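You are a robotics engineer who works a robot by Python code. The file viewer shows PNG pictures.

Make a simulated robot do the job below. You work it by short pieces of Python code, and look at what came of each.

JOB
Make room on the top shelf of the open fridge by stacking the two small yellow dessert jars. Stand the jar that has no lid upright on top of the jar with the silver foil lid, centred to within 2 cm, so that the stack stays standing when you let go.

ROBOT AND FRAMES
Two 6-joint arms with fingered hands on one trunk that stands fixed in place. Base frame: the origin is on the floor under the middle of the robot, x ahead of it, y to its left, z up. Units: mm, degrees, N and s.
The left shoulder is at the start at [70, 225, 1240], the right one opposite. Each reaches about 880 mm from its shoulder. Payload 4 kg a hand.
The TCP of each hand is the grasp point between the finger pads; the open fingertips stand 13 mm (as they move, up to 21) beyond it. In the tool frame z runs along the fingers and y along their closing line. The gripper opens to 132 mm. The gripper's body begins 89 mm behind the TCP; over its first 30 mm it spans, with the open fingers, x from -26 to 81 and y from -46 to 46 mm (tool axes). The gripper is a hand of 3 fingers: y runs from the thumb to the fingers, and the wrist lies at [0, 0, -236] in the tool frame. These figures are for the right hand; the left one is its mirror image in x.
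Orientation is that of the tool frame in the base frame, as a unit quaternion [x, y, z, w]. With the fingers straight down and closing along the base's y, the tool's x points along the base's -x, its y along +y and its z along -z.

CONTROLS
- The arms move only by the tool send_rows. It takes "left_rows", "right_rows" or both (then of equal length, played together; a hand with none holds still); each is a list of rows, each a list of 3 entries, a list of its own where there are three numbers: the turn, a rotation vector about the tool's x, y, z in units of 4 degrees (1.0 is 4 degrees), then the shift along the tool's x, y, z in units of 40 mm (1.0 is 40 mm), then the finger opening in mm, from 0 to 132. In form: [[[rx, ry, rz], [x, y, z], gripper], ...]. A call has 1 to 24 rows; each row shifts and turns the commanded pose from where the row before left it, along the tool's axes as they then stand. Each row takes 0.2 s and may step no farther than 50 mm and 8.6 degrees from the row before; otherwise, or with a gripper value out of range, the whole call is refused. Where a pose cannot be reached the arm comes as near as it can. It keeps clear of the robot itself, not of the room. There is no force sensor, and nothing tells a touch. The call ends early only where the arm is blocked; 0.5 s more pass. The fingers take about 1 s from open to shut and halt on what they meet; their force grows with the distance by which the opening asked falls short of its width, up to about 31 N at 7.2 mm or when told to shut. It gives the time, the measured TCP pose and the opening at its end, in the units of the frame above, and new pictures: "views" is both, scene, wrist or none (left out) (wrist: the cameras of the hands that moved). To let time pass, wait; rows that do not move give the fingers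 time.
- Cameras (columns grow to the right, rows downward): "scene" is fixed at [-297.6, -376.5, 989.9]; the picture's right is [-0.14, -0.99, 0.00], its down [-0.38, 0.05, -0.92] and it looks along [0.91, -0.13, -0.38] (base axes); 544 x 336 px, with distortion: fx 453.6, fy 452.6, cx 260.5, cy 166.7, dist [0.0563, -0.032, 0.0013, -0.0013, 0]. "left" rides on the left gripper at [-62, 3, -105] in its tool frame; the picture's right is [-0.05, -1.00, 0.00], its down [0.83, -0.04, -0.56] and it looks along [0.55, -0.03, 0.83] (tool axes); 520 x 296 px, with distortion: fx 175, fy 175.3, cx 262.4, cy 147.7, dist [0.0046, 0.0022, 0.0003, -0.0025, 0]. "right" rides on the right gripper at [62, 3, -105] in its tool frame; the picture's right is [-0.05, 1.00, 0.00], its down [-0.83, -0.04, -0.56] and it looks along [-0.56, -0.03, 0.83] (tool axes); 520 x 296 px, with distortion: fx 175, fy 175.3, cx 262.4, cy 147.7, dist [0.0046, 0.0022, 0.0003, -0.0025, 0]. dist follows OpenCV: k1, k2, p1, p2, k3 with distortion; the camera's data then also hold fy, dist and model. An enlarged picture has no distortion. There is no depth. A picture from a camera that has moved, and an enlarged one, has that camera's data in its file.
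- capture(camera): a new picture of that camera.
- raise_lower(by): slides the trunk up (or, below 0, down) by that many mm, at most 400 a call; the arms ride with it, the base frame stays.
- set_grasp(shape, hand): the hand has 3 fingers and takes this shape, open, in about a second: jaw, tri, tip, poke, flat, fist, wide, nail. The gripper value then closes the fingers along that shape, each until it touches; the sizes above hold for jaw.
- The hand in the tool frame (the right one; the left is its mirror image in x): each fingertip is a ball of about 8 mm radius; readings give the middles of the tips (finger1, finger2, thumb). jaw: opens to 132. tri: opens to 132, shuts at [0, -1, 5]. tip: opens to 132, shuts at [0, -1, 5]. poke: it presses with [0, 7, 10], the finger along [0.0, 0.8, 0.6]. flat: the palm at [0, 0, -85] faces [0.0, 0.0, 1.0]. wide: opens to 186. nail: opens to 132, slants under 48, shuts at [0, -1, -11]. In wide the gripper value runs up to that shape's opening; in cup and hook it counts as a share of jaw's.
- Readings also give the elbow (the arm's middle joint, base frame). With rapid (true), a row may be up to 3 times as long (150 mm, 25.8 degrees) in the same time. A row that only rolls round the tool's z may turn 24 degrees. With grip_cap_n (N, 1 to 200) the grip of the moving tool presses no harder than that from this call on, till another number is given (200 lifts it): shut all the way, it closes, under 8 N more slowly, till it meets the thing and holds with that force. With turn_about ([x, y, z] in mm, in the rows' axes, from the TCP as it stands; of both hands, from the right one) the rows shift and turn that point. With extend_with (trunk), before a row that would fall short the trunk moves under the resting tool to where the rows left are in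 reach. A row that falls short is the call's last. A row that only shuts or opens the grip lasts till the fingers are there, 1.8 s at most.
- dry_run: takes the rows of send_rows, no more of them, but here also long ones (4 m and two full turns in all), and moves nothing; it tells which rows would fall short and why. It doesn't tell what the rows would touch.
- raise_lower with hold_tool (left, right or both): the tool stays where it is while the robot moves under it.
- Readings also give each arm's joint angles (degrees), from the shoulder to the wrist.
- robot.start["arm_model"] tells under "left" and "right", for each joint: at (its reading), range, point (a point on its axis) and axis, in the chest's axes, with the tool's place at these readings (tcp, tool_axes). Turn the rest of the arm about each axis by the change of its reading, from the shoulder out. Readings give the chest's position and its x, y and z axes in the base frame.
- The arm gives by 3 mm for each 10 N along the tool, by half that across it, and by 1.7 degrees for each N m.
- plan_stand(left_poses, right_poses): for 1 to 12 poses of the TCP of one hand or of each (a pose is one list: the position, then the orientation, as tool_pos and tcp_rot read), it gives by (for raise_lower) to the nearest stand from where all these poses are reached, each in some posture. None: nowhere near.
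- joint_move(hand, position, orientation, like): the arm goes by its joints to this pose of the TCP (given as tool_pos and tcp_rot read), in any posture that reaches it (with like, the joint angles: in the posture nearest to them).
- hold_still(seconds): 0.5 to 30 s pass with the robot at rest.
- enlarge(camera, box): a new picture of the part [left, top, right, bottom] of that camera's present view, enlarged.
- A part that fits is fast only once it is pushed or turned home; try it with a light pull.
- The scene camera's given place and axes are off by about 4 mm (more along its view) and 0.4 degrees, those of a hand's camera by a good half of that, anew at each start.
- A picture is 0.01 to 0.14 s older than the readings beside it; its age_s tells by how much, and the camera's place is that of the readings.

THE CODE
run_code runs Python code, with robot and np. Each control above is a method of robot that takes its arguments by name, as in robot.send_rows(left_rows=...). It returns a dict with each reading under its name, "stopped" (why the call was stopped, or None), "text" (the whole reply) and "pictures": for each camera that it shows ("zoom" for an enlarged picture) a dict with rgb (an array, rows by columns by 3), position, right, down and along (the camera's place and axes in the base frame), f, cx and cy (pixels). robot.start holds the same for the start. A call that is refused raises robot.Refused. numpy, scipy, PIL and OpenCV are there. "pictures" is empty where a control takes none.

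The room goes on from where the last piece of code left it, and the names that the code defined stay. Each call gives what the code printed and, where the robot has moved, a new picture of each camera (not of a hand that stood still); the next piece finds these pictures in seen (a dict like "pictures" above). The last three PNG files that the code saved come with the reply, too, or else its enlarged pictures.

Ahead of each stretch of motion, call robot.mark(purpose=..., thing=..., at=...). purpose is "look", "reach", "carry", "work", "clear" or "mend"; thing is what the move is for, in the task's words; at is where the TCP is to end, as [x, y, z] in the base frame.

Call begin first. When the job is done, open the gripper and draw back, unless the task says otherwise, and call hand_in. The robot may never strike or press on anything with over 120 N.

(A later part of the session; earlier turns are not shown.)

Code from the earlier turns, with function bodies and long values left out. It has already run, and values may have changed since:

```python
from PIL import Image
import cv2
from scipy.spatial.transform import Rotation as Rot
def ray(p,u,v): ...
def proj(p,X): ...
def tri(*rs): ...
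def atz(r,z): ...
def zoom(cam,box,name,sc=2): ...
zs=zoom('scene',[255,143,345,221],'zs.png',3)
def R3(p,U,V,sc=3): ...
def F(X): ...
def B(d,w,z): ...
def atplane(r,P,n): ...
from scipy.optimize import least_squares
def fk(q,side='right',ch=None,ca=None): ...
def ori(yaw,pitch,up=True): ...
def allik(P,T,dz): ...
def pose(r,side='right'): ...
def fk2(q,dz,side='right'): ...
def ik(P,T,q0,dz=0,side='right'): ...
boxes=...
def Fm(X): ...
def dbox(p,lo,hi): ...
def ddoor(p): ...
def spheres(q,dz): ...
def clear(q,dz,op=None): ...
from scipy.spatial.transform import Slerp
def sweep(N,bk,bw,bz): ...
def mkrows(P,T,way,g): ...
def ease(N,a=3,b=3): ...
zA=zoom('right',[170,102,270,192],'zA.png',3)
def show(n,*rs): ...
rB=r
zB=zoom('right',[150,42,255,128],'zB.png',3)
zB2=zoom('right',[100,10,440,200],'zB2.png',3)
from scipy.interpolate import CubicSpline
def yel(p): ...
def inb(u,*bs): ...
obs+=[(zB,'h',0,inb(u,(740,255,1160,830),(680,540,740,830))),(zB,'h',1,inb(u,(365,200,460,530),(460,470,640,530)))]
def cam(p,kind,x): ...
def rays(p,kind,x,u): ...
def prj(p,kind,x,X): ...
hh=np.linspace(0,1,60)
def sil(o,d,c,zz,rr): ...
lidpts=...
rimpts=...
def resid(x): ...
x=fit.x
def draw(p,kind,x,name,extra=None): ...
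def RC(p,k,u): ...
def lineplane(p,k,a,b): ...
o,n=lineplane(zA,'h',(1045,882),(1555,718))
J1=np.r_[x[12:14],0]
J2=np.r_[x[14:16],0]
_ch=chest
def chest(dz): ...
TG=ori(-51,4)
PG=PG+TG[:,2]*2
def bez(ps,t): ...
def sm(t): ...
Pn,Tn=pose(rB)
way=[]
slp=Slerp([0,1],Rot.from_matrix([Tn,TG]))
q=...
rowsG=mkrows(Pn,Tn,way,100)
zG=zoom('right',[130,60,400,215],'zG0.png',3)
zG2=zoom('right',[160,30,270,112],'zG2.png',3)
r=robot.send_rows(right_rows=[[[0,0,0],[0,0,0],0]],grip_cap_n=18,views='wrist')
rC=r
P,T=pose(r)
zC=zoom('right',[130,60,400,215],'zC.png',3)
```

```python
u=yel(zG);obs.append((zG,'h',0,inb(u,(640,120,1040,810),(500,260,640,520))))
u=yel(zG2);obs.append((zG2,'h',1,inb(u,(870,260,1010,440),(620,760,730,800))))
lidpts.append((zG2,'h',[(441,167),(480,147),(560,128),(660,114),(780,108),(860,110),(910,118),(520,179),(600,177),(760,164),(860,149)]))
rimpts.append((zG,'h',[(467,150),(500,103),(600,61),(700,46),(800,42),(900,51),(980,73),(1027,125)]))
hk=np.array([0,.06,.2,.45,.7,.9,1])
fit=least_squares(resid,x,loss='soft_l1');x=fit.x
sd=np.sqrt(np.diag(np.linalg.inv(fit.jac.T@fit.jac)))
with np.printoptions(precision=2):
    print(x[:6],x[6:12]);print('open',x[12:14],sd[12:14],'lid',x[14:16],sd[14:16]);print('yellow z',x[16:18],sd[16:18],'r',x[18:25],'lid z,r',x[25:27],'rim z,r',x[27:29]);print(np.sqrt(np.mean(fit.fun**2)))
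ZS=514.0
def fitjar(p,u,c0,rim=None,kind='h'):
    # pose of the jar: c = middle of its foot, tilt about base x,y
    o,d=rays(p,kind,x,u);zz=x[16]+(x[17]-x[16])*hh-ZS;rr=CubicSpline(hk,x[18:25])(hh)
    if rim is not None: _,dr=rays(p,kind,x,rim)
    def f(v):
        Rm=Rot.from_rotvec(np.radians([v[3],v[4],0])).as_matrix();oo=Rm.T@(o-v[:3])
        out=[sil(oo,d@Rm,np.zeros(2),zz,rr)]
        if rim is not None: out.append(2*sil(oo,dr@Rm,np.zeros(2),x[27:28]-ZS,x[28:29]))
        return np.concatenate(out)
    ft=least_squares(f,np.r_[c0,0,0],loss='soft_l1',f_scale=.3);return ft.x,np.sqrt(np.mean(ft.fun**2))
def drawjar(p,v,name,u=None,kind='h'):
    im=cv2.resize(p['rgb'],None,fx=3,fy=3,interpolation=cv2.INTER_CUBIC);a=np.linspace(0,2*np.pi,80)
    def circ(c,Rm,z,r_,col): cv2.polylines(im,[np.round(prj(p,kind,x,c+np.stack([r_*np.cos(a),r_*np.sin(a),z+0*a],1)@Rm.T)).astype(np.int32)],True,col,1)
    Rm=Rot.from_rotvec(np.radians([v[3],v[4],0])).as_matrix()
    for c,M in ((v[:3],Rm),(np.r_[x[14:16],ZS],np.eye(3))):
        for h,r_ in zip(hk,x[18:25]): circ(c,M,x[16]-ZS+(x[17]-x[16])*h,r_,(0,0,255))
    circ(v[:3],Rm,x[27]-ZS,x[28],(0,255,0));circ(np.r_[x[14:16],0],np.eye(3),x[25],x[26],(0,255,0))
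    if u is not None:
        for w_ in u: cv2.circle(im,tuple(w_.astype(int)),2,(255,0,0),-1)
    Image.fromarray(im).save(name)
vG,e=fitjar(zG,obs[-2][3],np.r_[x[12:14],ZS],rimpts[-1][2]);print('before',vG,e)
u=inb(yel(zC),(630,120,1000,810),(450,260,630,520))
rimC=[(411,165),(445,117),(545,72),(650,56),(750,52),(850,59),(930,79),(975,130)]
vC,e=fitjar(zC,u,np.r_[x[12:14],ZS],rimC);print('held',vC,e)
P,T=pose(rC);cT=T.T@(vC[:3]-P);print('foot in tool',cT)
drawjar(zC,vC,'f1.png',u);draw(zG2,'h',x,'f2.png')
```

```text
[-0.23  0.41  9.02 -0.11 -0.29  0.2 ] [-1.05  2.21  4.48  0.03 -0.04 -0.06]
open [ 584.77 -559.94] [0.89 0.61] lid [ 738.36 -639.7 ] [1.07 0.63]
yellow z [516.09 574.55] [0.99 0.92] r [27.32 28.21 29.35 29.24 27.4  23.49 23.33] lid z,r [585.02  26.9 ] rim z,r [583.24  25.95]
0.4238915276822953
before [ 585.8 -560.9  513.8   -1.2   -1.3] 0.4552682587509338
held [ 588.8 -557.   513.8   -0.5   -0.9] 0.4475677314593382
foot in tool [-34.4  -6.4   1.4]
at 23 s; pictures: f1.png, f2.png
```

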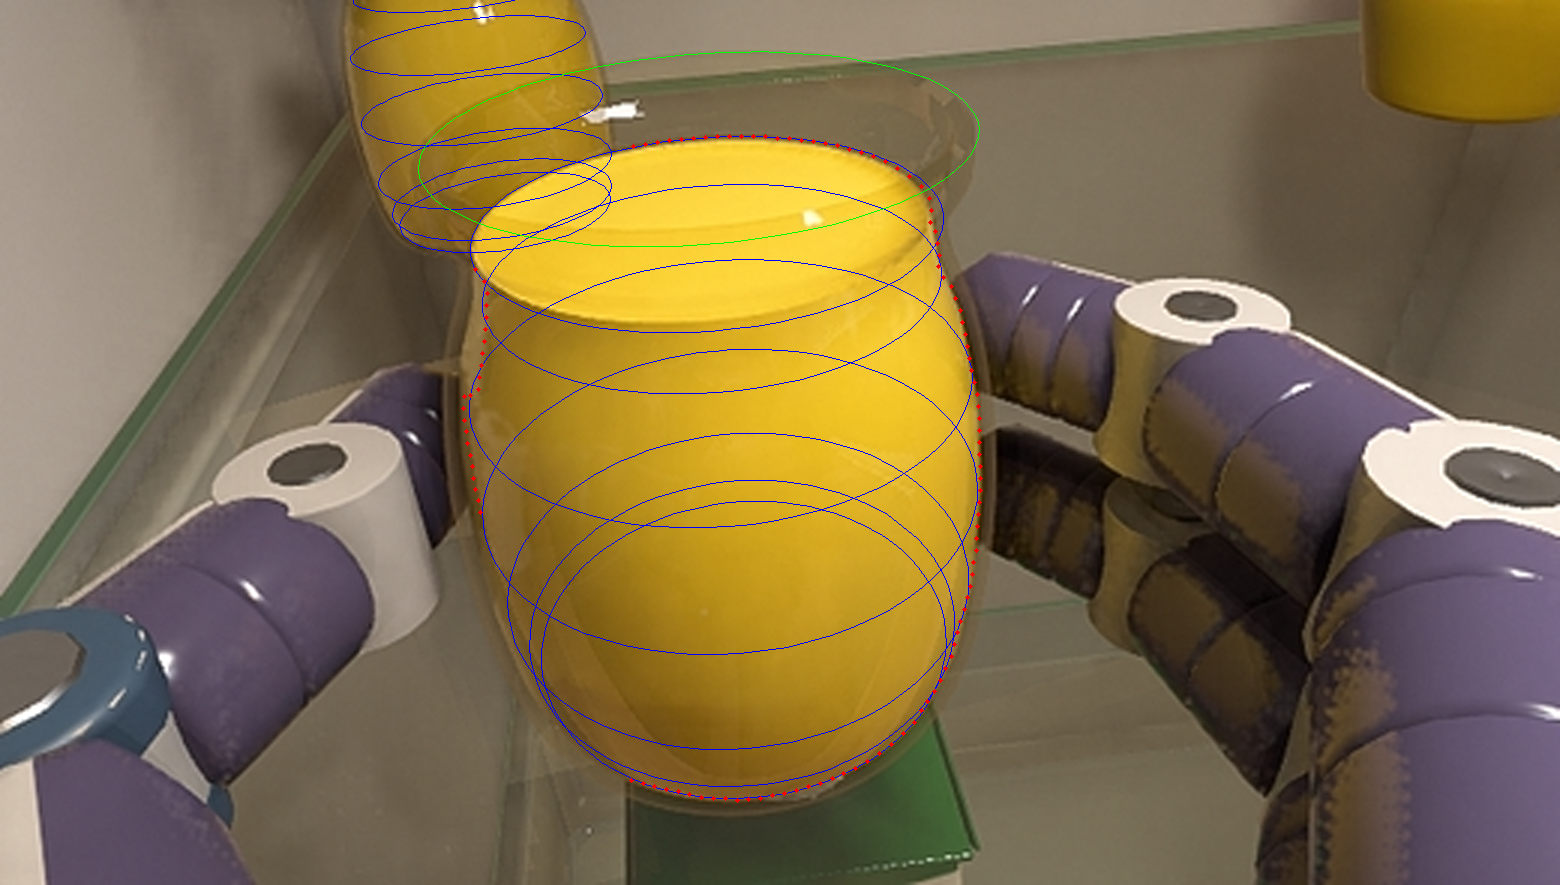

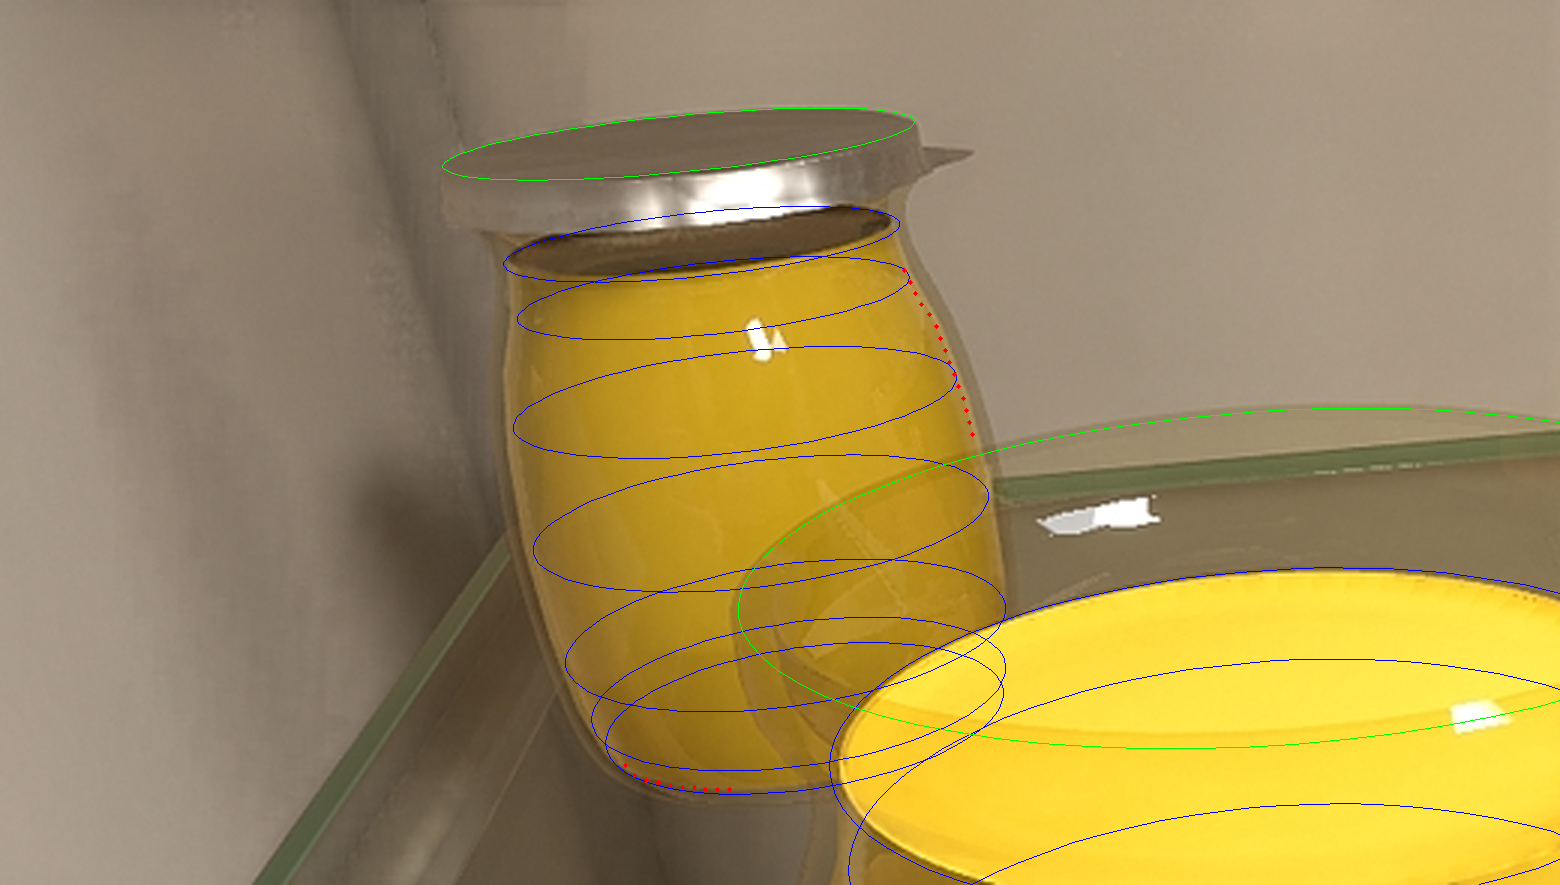

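```python
Pn,Tn=pose(rC)
TP=Rot.from_rotvec([0,0,np.radians(28)]).as_matrix()@Tn
LID=np.r_[x[14:16],x[25]]
PH=LID+[0,0,14]-TP@cT
slp=Slerp([0,1],Rot.from_matrix([Tn,TP]));way=[]
c0=Pn+Tn@cT;c3=LID+[0,0,14];dirh=(c3-c0)*[1,1,0];dirh/=np.linalg.norm(dirh)
for t in ease(18,4,5):
    c=bez([c0,c0+[0,0,80],c0+[0,0,105]+dirh*10,c3-dirh*75+[0,0,12],c3],t);T=slp(sm((t-.12)/.8)).as_matrix()
    way.append((c-T@cT,T))
q=np.array(rC['right_joint angles'])
for P,T in way:
    q,e=ik(P,T,q,-670);c=P+T@cT
    print(F(P),'to lid',round(np.linalg.norm((c-LID)[:2])),round(c[2]-LID[2]),'box',F(P+T@[-52,0,-112]),q,round(e),clear(q,-670,70)[:3])
rowsH=mkrows(Pn,Tn,way,0)
print(robot.dry_run(right_rows=rowsH)['text'])
```

```text
[ 64.  113.9 551.7] to lid 171 -68 box [-50.7 101.2 507.9] [158.3  47.9   0.  116.6  23.5  76.5  38.8] 0 [(11, 'shelf', 'tip'), (50, 'lwall', 'knuckle'), (90, 'cab', 'fore')]
[ 64.1 113.9 560.5] to lid 171 -59 box [-50.6 101.2 516.7] [159.6  47.9   0.  116.5  24.3  76.   37.6] 0 [(20, 'shelf', 'tip'), (50, 'lwall', 'knuckle'), (90, 'cab', 'fore')]
[ 64.6 113.7 573.8] to lid 170 -46 box [-50.1 101.1 530. ] [161.6  47.6   0.  116.3  25.6  75.1  35.9] 0 [(33, 'shelf', 'tip'), (50, 'lwall', 'knuckle'), (90, 'cab', 'fore')]
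[ 66.2 113.3 589.8] to lid 169 -30 box [-48.5 100.9 546. ] [163.7  47.1   0.  115.7  27.2  73.7  33.8] 0 [(49, 'lwall', 'knuckle'), (49, 'shelf', 'tip'), (90, 'cab', 'fore')]
[ 69.7 112.3 604.8] to lid 165 -15 box [-45.3 102.4 561. ] [166.1  48.    0.  115.   27.4  71.5  30.9] 0 [(49, 'lwall', 'knuckle'), (64, 'shelf', 'tip'), (88, 'door', 'upper')]
[ 75.2 110.8 616.8] to lid 160 -3 box [-40.1 105.4 573. ] [168.7  50.2   0.  114.1  26.3  68.5  27.4] 0 [(49, 'lwall', 'knuckle'), (76, 'door', 'upper'), (76, 'shelf', 'tip')]
[ 83.1 108.7 626.3] to lid 152 7 box [-32.4 109.3 582.5] [170.   51.9   0.  112.5  24.9  64.8  25. ] 2 [(48, 'lwall', 'knuckle'), (68, 'door', 'upper'), (85, 'shelf', 'tip')]
[ 93.3 105.8 633.4] to lid 142 14 box [-21.9 113.5 589.6] [170.   52.7   0.  110.   23.2  60.3  24.1] 7 [(44, 'lwall', 'knuckle'), (65, 'door', 'upper'), (85, 'top', 'cam')]
[105.8 102.3 638.2] to lid 129 19 box [ -8.6 117.6 594.4] [170.   54.1   0.  107.   21.2  54.7  22.9] 10 [(42, 'lwall', 'knuckle'), (60, 'door', 'upper'), (80, 'top', 'cam')]
[120.7  98.  641.2] to lid 114 22 box [  7.5 120.9 597.4] [170.   55.9   0.  103.5  19.   47.9  21.7] 10 [(41, 'lwall', 'knuckle'), (54, 'door', 'upper'), (73, 'housing', 'fore')]
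[137.6  93.2 642.4] to lid 97 23 box [ 26.1 123.  598.6] [170.   57.8   0.   99.4  16.9  40.   20.5] 5 [(42, 'lwall', 'tip'), (48, 'door', 'upper'), (59, 'housing', 'fore')]
[156.3  87.9 642.3] to lid 78 23 box [ 46.5 123.5 598.4] [168.7  58.4   0.   94.8  14.3  32.2  21.7] 0 [(40, 'lwall', 'tip'), (45, 'housing', 'fore'), (48, 'door', 'upper')]
[176.4  82.1 640.9] to lid 57 21 box [ 68.1 122.1 597.1] [163.7  55.5   0.   88.8   8.7  26.1  30.6] 0 [(35, 'lwall', 'tip'), (36, 'housing', 'fore'), (64, 'door', 'fore')]
[195.8  76.6 638.7] to lid 37 19 box [ 88.3 118.9 594.9] [158.3  52.4   0.   82.8   1.7  22.   41.6] 0 [(29, 'housing', 'fore'), (30, 'lwall', 'tip'), (58, 'top', 'fore')]
[211.1  72.3 636.6] to lid 21 17 box [103.8 115.  592.8] [153.7  49.8   0.   78.   -3.7  19.9  50.7] 0 [(26, 'lwall', 'tip'), (27, 'housing', 'fore'), (53, 'top', 'fore')]
[222.2  69.2 635. ] to lid 10 16 box [115.  111.9 591.1] [150.4  48.    0.   74.4  -7.4  18.7  57.1] 0 [(22, 'lwall', 'tip'), (29, 'housing', 'fore'), (51, 'top', 'fore')]
[229.   67.2 633.9] to lid 3 14 box [121.7 109.9 590.1] [148.4  47.    0.   72.1  -9.9  17.9  61.2] 0 [(20, 'lwall', 'tip'), (29, 'housing', 'fore'), (50, 'top', 'fore')]
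[231.5  66.5 633.4] to lid 0 14 box [124.3 109.2 589.6] [147.6  46.6   0.   71.2 -10.8  17.6  62.7] 0 [(20, 'lwall', 'tip'), (29, 'housing', 'fore'), (50, 'top', 'fore')]
every row is in reach
right fingertips at the last pose, as now bent (base frame): [[731.0, -674.0, 644.0], [729.0, -675.0, 620.0], [757.0, -608.0, 632.0]]
at 23 s; pictures: scene
```

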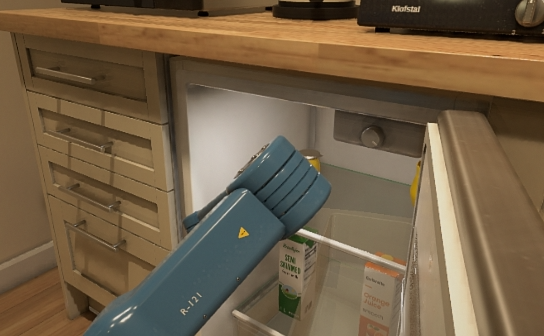

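```python
TP=Rot.from_rotvec([0,0,np.radians(25)]).as_matrix()@Tn
PH=LID+[0,0,13]-TP@cT
slp=Slerp([0,1],Rot.from_matrix([Tn,TP]));way=[]
c3=LID+[0,0,13]
for t in ease(18,4,5):
    c=bez([c0,c0+[0,0,62],c0+[0,0,92]+dirh*35,c3-dirh*70+[0,0,8],c3],t);T=slp(sm((t-.33)/.67)).as_matrix()
    way.append((c-T@cT,T))
q=np.array(rC['right_joint angles'])
for P,T in way:
    q,e=ik(P,T,q,-670);c=P+T@cT
    print(F(P),'to lid',round(np.linalg.norm((c-LID)[:2])),round(c[2]-LID[2]),'box',F(P+T@[-52,0,-112]),q,round(e),clear(q,-670,70)[:3])
rowsH=mkrows(Pn,Tn,way,0)
print(robot.dry_run(right_rows=rowsH)['text'])
```

```text
[ 64.1 113.9 550.9] to lid 171 -69 box [-50.7 101.2 507.1] [158.1  47.9   0.  116.6  23.4  76.6  39. ] 0 [(10, 'shelf', 'tip'), (50, 'lwall', 'knuckle'), (90, 'cab', 'fore')]
[ 64.4 113.8 557.8] to lid 171 -62 box [-50.4 101.1 514. ] [159.2  47.8   0.  116.5  24.1  76.1  38. ] 0 [(17, 'shelf', 'tip'), (50, 'lwall', 'knuckle'), (90, 'cab', 'fore')]
[ 65.6 113.5 568.5] to lid 169 -51 box [-49.2 100.8 524.7] [160.6  47.5   0.  116.1  25.2  75.2  36.7] 0 [(28, 'shelf', 'tip'), (49, 'lwall', 'knuckle'), (90, 'cab', 'fore')]
[ 68.7 112.6 581.7] to lid 166 -38 box [-46.   99.9 537.9] [162.   46.8   0.  115.2  26.7  73.8  35.2] 0 [(41, 'shelf', 'tip'), (49, 'lwall', 'knuckle'), (89, 'cab', 'fore')]
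[ 74.1 111.  594.6] to lid 160 -25 box [-40.6  98.4 550.8] [162.9  45.6   0.  113.6  28.3  71.9  34.2] 0 [(47, 'lwall', 'knuckle'), (54, 'shelf', 'tip'), (88, 'cab', 'fore')]
[ 81.5 109.  605.6] to lid 153 -14 box [-33.2  96.3 561.8] [163.   44.2   0.  111.6  29.9  69.8  33.5] 0 [(45, 'lwall', 'knuckle'), (65, 'shelf', 'tip'), (85, 'cab', 'fore')]
[ 90.8 106.3 614.7] to lid 143 -5 box [-24.   94.2 570.9] [162.7  43.    0.  109.2  31.   67.4  32.8] 0 [(42, 'lwall', 'knuckle'), (74, 'shelf', 'tip'), (84, 'cab', 'fore')]
[102.1 103.2 622.1] to lid 132 3 box [-13.1  94.5 578.3] [162.9  43.5   0.  106.9  30.2  64.   31.6] 0 [(41, 'lwall', 'knuckle'), (81, 'shelf', 'wrist'), (82, 'top', 'fore')]
[115.1  99.6 627.8] to lid 118 8 box [ -0.3  96.6 584. ] [163.2  45.1   0.  104.5  28.1  59.6  30. ] 0 [(39, 'lwall', 'knuckle'), (77, 'top', 'fore'), (83, 'shelf', 'wrist')]
[129.7  95.5 631.9] to lid 104 12 box [ 14.3  99.8 588.1] [163.4  47.1   0.  101.7  25.3  54.1  28.7] 0 [(38, 'lwall', 'knuckle'), (72, 'top', 'fore'), (83, 'cab', 'knuckle')]
[145.7  91.  634.6] to lid 87 15 box [ 30.9 103.4 590.8] [163.1  48.9   0.   98.2  22.1  47.6  28.2] 0 [(37, 'lwall', 'knuckle'), (68, 'top', 'fore'), (71, 'housing', 'fore')]
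[162.9  86.1 636. ] to lid 70 17 box [ 49.3 106.5 592.2] [161.7  49.9   0.   93.9  18.6  40.5  29.4] 0 [(35, 'lwall', 'knuckle'), (58, 'housing', 'fore'), (63, 'top', 'fore')]
[181.1  80.9 636.2] to lid 52 17 box [ 69.  108.5 592.4] [159.2  49.9   0.   88.7  14.3  33.5  33.1] 0 [(33, 'lwall', 'tip'), (47, 'housing', 'fore'), (58, 'top', 'fore')]
[198.5  76.  635.5] to lid 34 16 box [ 87.8 108.8 591.7] [155.7  48.9   0.   83.3   9.3  27.7  39.2] 0 [(28, 'lwall', 'tip'), (39, 'housing', 'fore'), (55, 'top', 'fore')]
[212.4  72.  634.4] to lid 19 15 box [102.6 107.6 590.6] [152.3  47.5   0.   78.7   4.7  24.   45.6] 0 [(25, 'lwall', 'tip'), (37, 'housing', 'fore'), (52, 'top', 'fore')]
[222.6  69.1 633.4] to lid 9 14 box [113.1 105.8 589.6] [149.6  46.4   0.   75.2   1.5  21.9  50.6] 0 [(22, 'lwall', 'tip'), (35, 'housing', 'fore'), (50, 'top', 'fore')]
[228.9  67.4 632.7] to lid 2 13 box [119.5 104.4 588.9] [147.9  45.5   0.   73.   -0.2  20.9  53.6] 0 [(20, 'lwall', 'tip'), (36, 'housing', 'fore'), (49, 'top', 'fore')]
[231.2  66.7 632.4] to lid 0 13 box [121.9 103.7 588.6] [147.2  45.2   0.   72.2  -0.8  20.5  54.7] 0 [(19, 'lwall', 'tip'), (36, 'housing', 'fore'), (49, 'top', 'fore')]
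every row is in reach
right fingertips at the last pose, as now bent (base frame): [[730.0, -673.0, 643.0], [727.0, -674.0, 619.0], [759.0, -609.0, 631.0]]
at 23 s; pictures: scene
```

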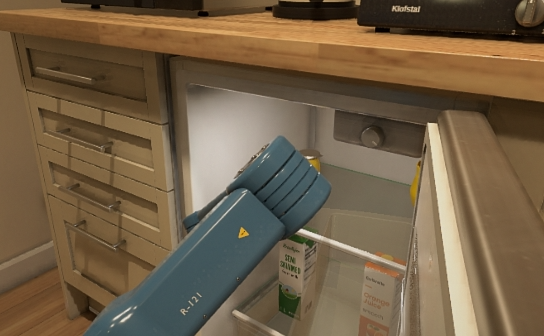

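```python
robot.mark(purpose='carry',thing='the jar that has no lid',at=(PH-[0,0,13]).tolist())
r=robot.send_rows(right_rows=rowsH,views='both');rH=r
P,T=pose(r);print(r['stopped'],P,P-PH,np.degrees(Rot.from_matrix(TP.T@T).as_rotvec()),r['right_joint angles'],r['right_opening'],r['right_fingertips'])
zH=zoom('right',[120,60,400,250],'zH.png',3)
zsH=zoom('scene',[250,100,400,200],'zsH.png',3)
```

```text
None [ 736.2 -646.5  632.1] [-0.3 -0.4 -0.3] [-0.1  0.2 -0.1] [147.3, 45.4, 0.0, 72.6, -1.2, 21.1, 54.8] 55.0 [[11.6, 26.3, 4.6], [-12.3, 29.0, 4.6], [-0.5, -43.7, 4.0]]
at 28 s; pictures: scene, right, zH.png, zsH.png
```

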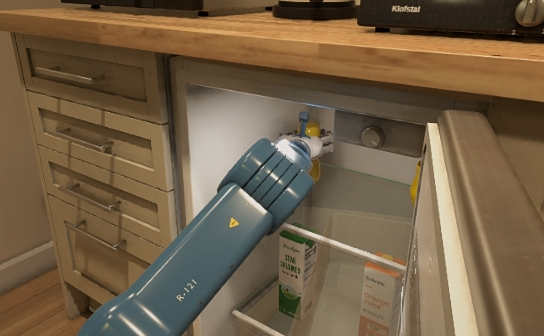

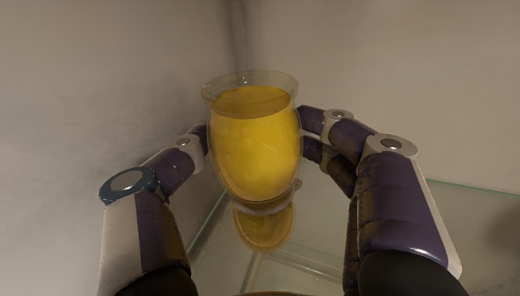

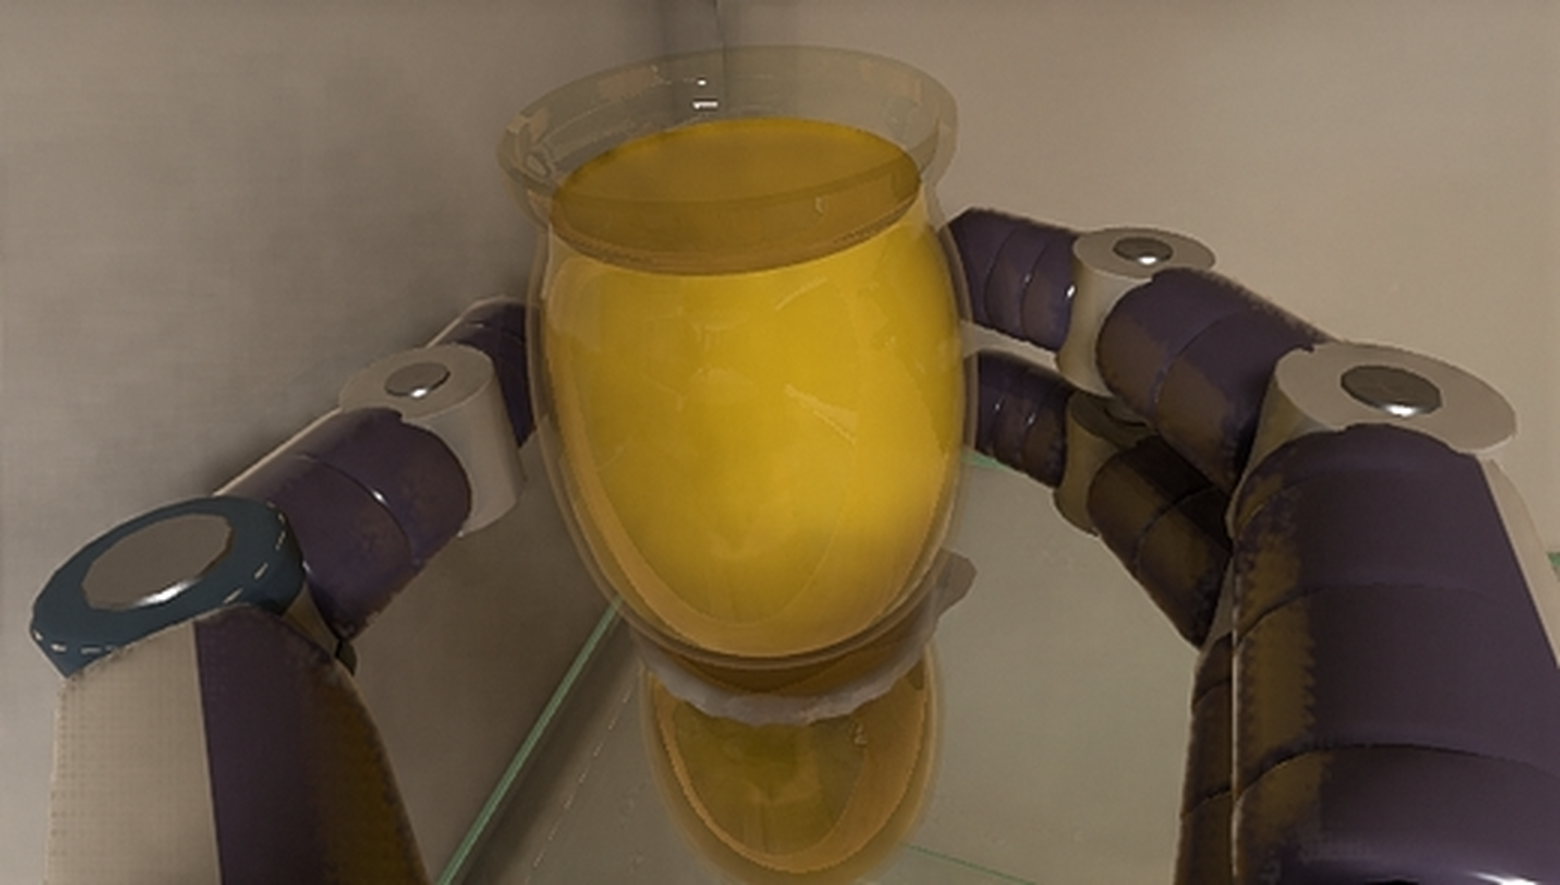

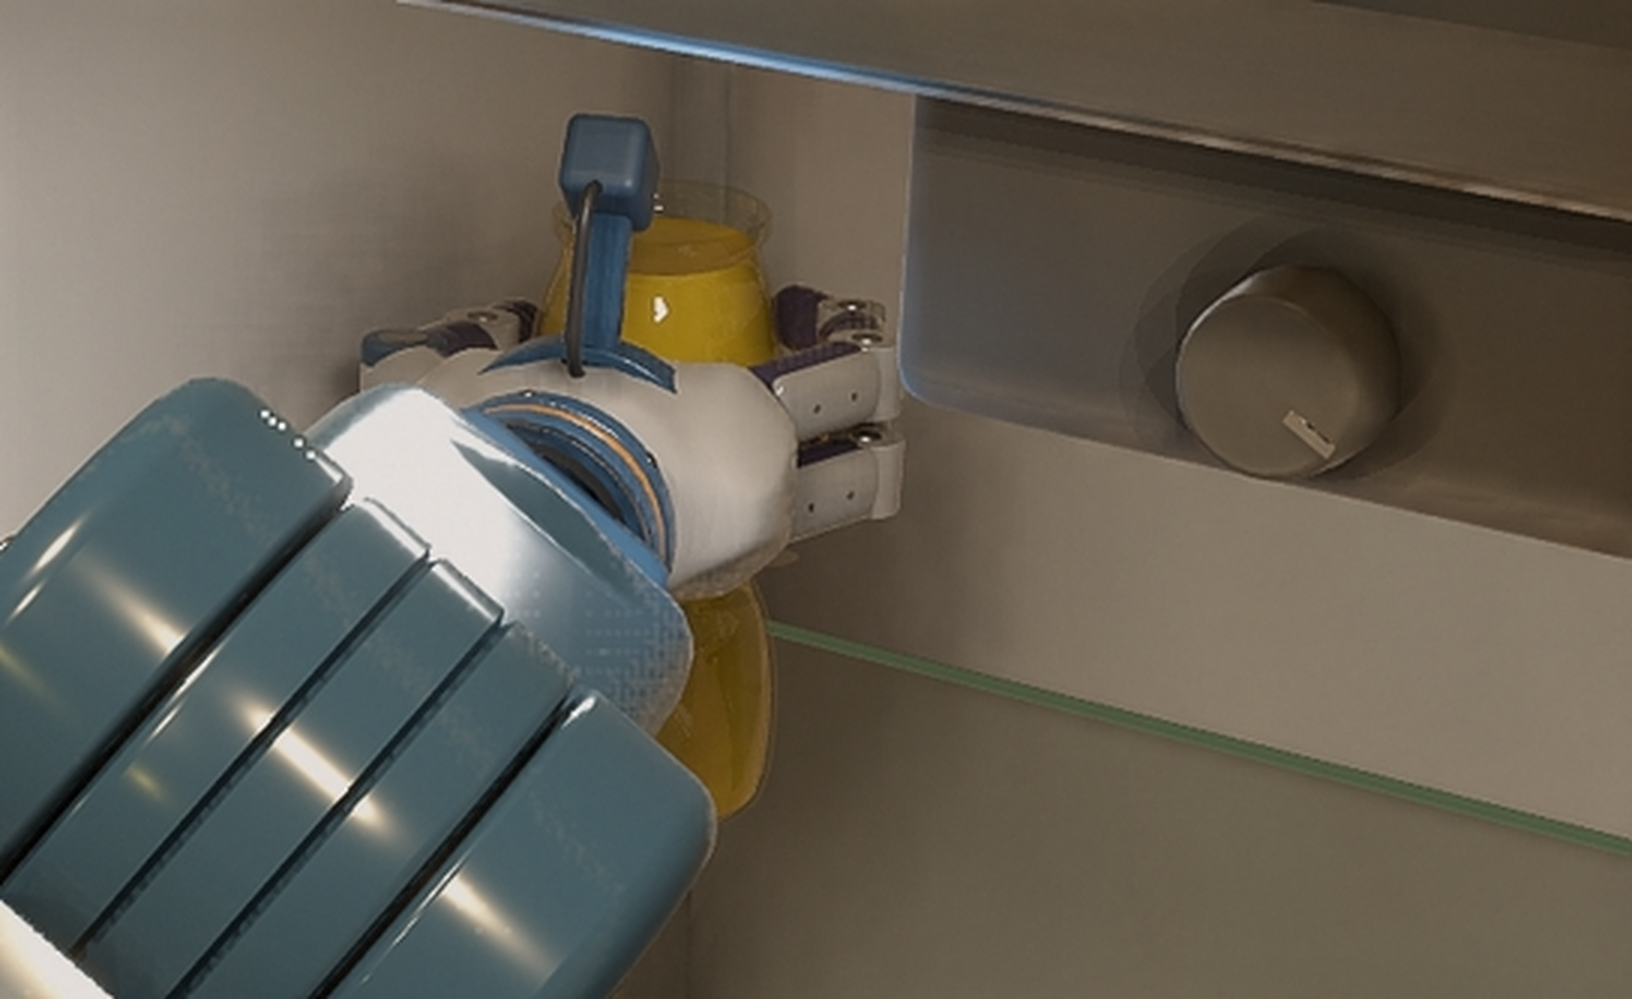

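```python
zH2=zoom('right',[130,60,400,215],'zH2.png',3)
zH3=zoom('right',[190,170,340,260],'zH3.png',3)
u=inb(yel(zH2),(630,120,1000,690),(450,260,630,520),(660,690,850,805))
P,T=pose(rH)
vH,e=fitjar(zH2,u,P+T@cT);print('held',vH,e,'foot in tool',T.T@(vH[:3]-P),'vs',cT,'to lid',vH[:3]-LID)
drawjar(zH2,vH,'f1.png',u);drawjar(zH3,vH,'f2.png');drawjar(zsH,vH,'f3.png',kind='s')
```

```text
held [ 739.6 -640.4  597.3   -0.    -1.7] 0.5319053044763418 foot in tool [-34.7  -6.9   2.8] vs [-34.4  -6.4   1.4] to lid [ 1.3 -0.7 12.3]
at 28 s; pictures: f1.png, f2.png, f3.png
```

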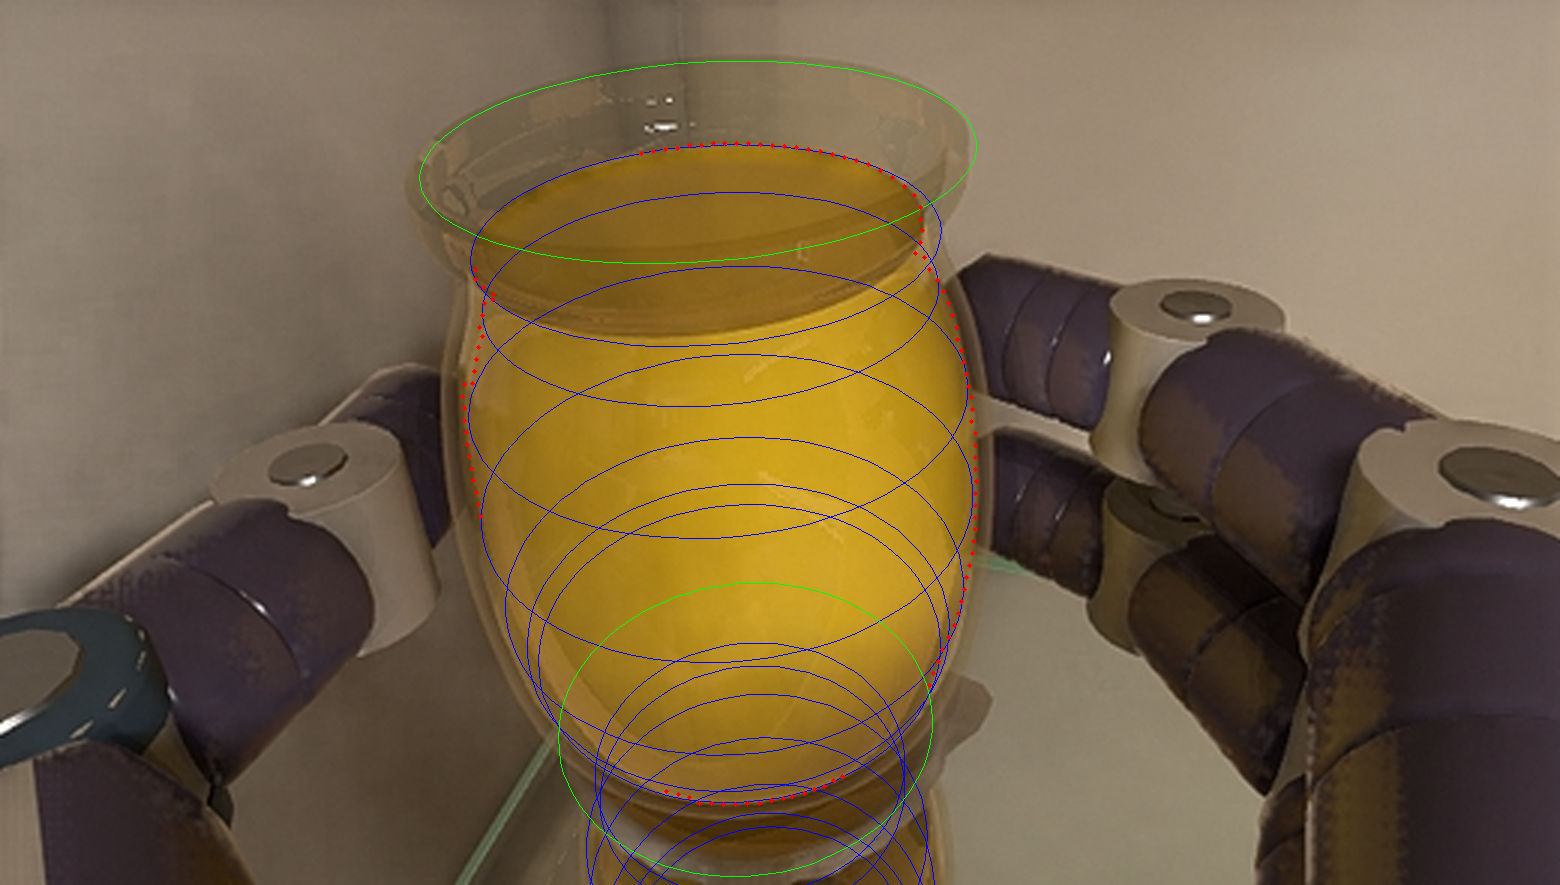

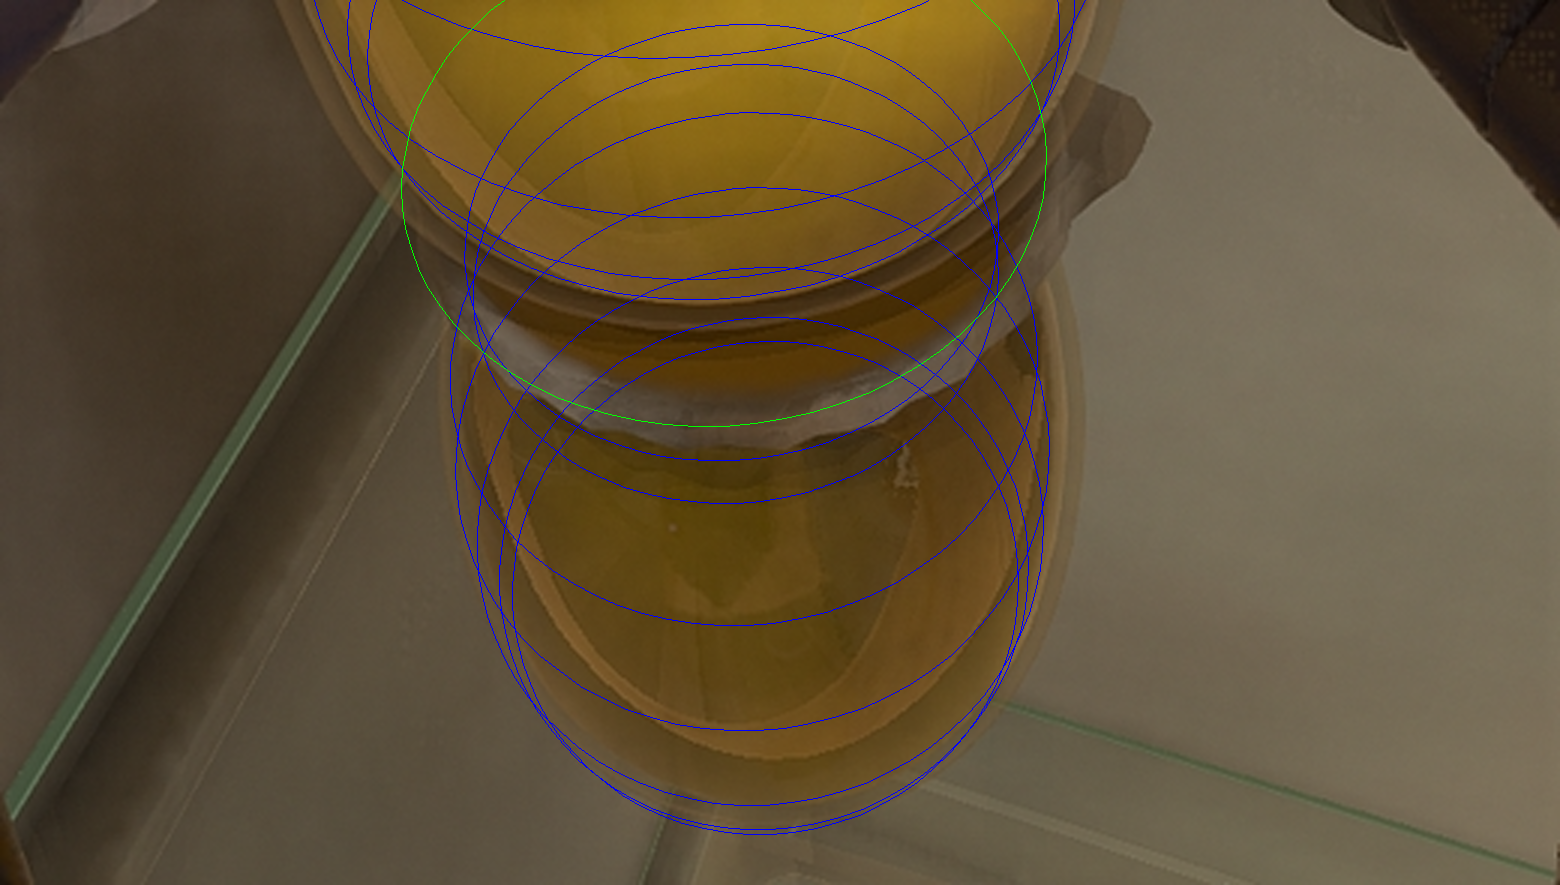

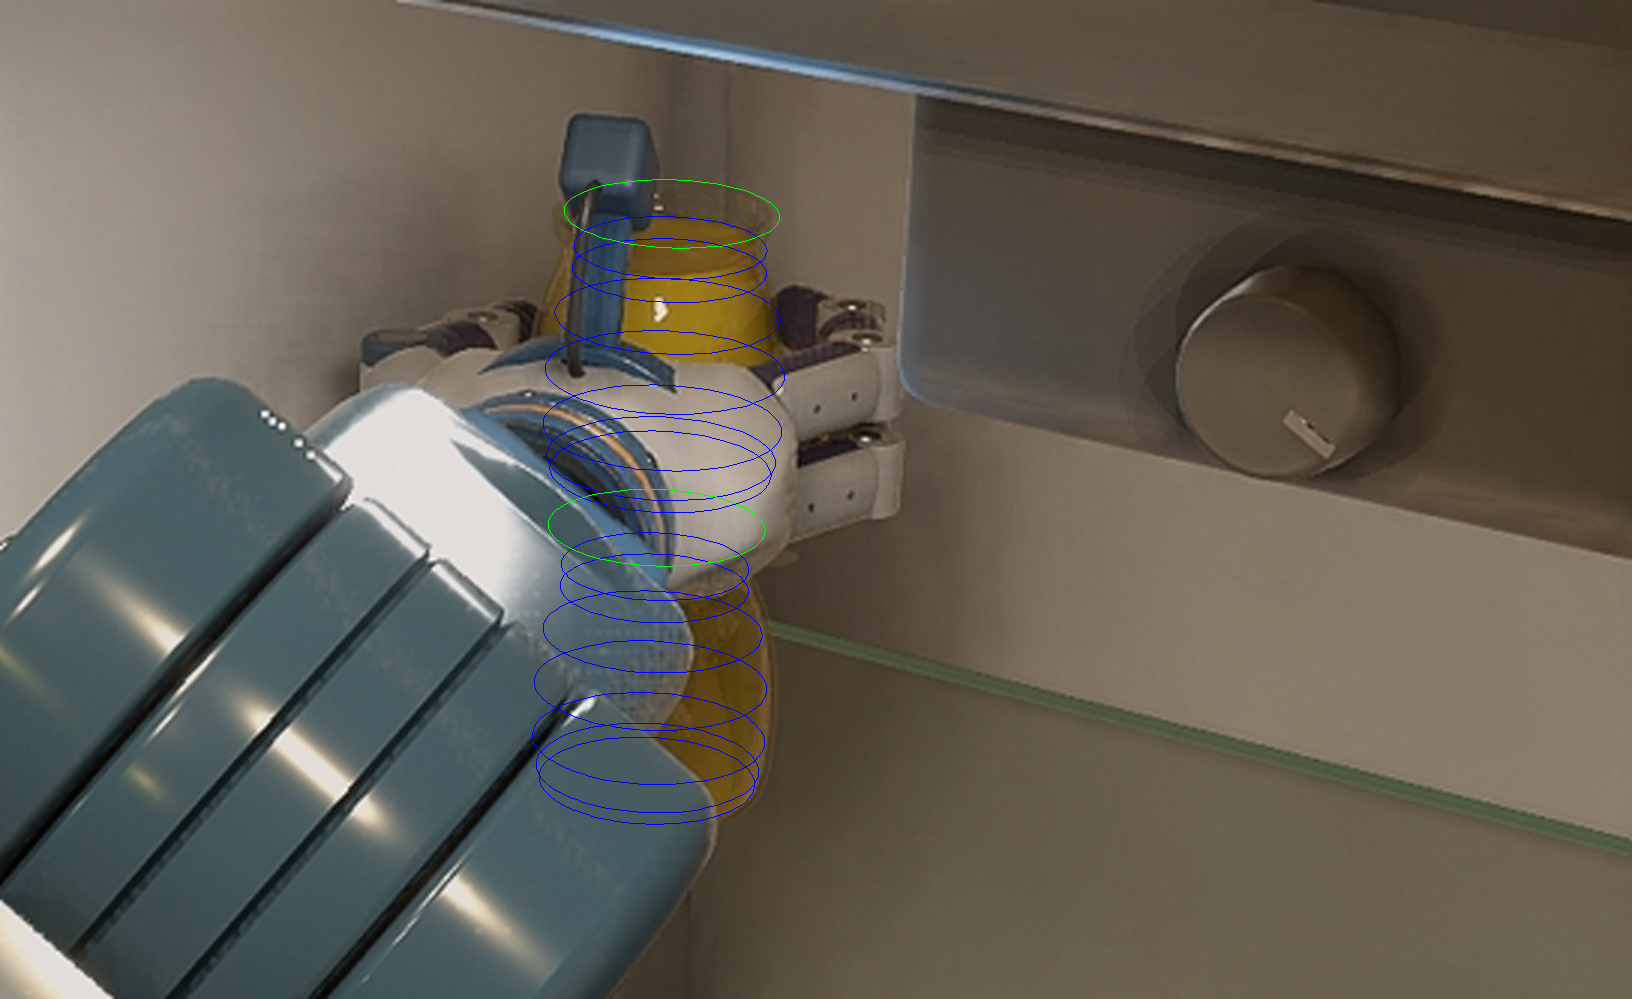

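```python
Pn,Tn=pose(rH)
PS=Pn+Tn[:,1]*2.0+np.array([0,0,-13.3])
way=[(Pn+Tn[:,1]*2.0*min(1,t*1.5)+np.array([0,0,-13.3])*t,Tn) for t in (.25,.55,.78,.92,1)]
robot.mark(purpose='carry',thing='the jar that has no lid',at=PS.tolist())
r=robot.send_rows(right_rows=mkrows(Pn,Tn,way,0),views='both');rS=r
P,T=pose(r);print(r['stopped'],P,P-PS,np.degrees(Rot.from_matrix(Tn.T@T).as_rotvec()),r['right_opening'],r['right_fingertips'])
zS2=zoom('right',[130,60,400,215],'zS2.png',3)
zS3=zoom('right',[190,170,340,260],'zS3.png',3)
u=inb(yel(zS2),(630,120,1000,690),(450,260,630,520))
vS,e=fitjar(zS2,u,P+T@cT);print('held',vS,e,'foot in tool',T.T@(vS[:3]-P),'to lid',vS[:3]-LID)
zsS=zoom('scene',[250,100,400,200],'zsS.png',3)
```

```text
None [ 734.  -647.4  620.9] [-1.3  0.9  2.1] [-0.1  0.1  0.3] 54.9 [[11.6, 26.3, 4.6], [-12.3, 29.0, 4.6], [-0.5, -43.7, 4.0]]
held [ 736.7 -641.2  586.     1.3    0.6] 0.842736349529909 foot in tool [-34.9  -6.5   2. ] to lid [-1.7 -1.5  1. ]
at 29 s; pictures: scene, right, zS2.png, zS3.png, zsS.png
```

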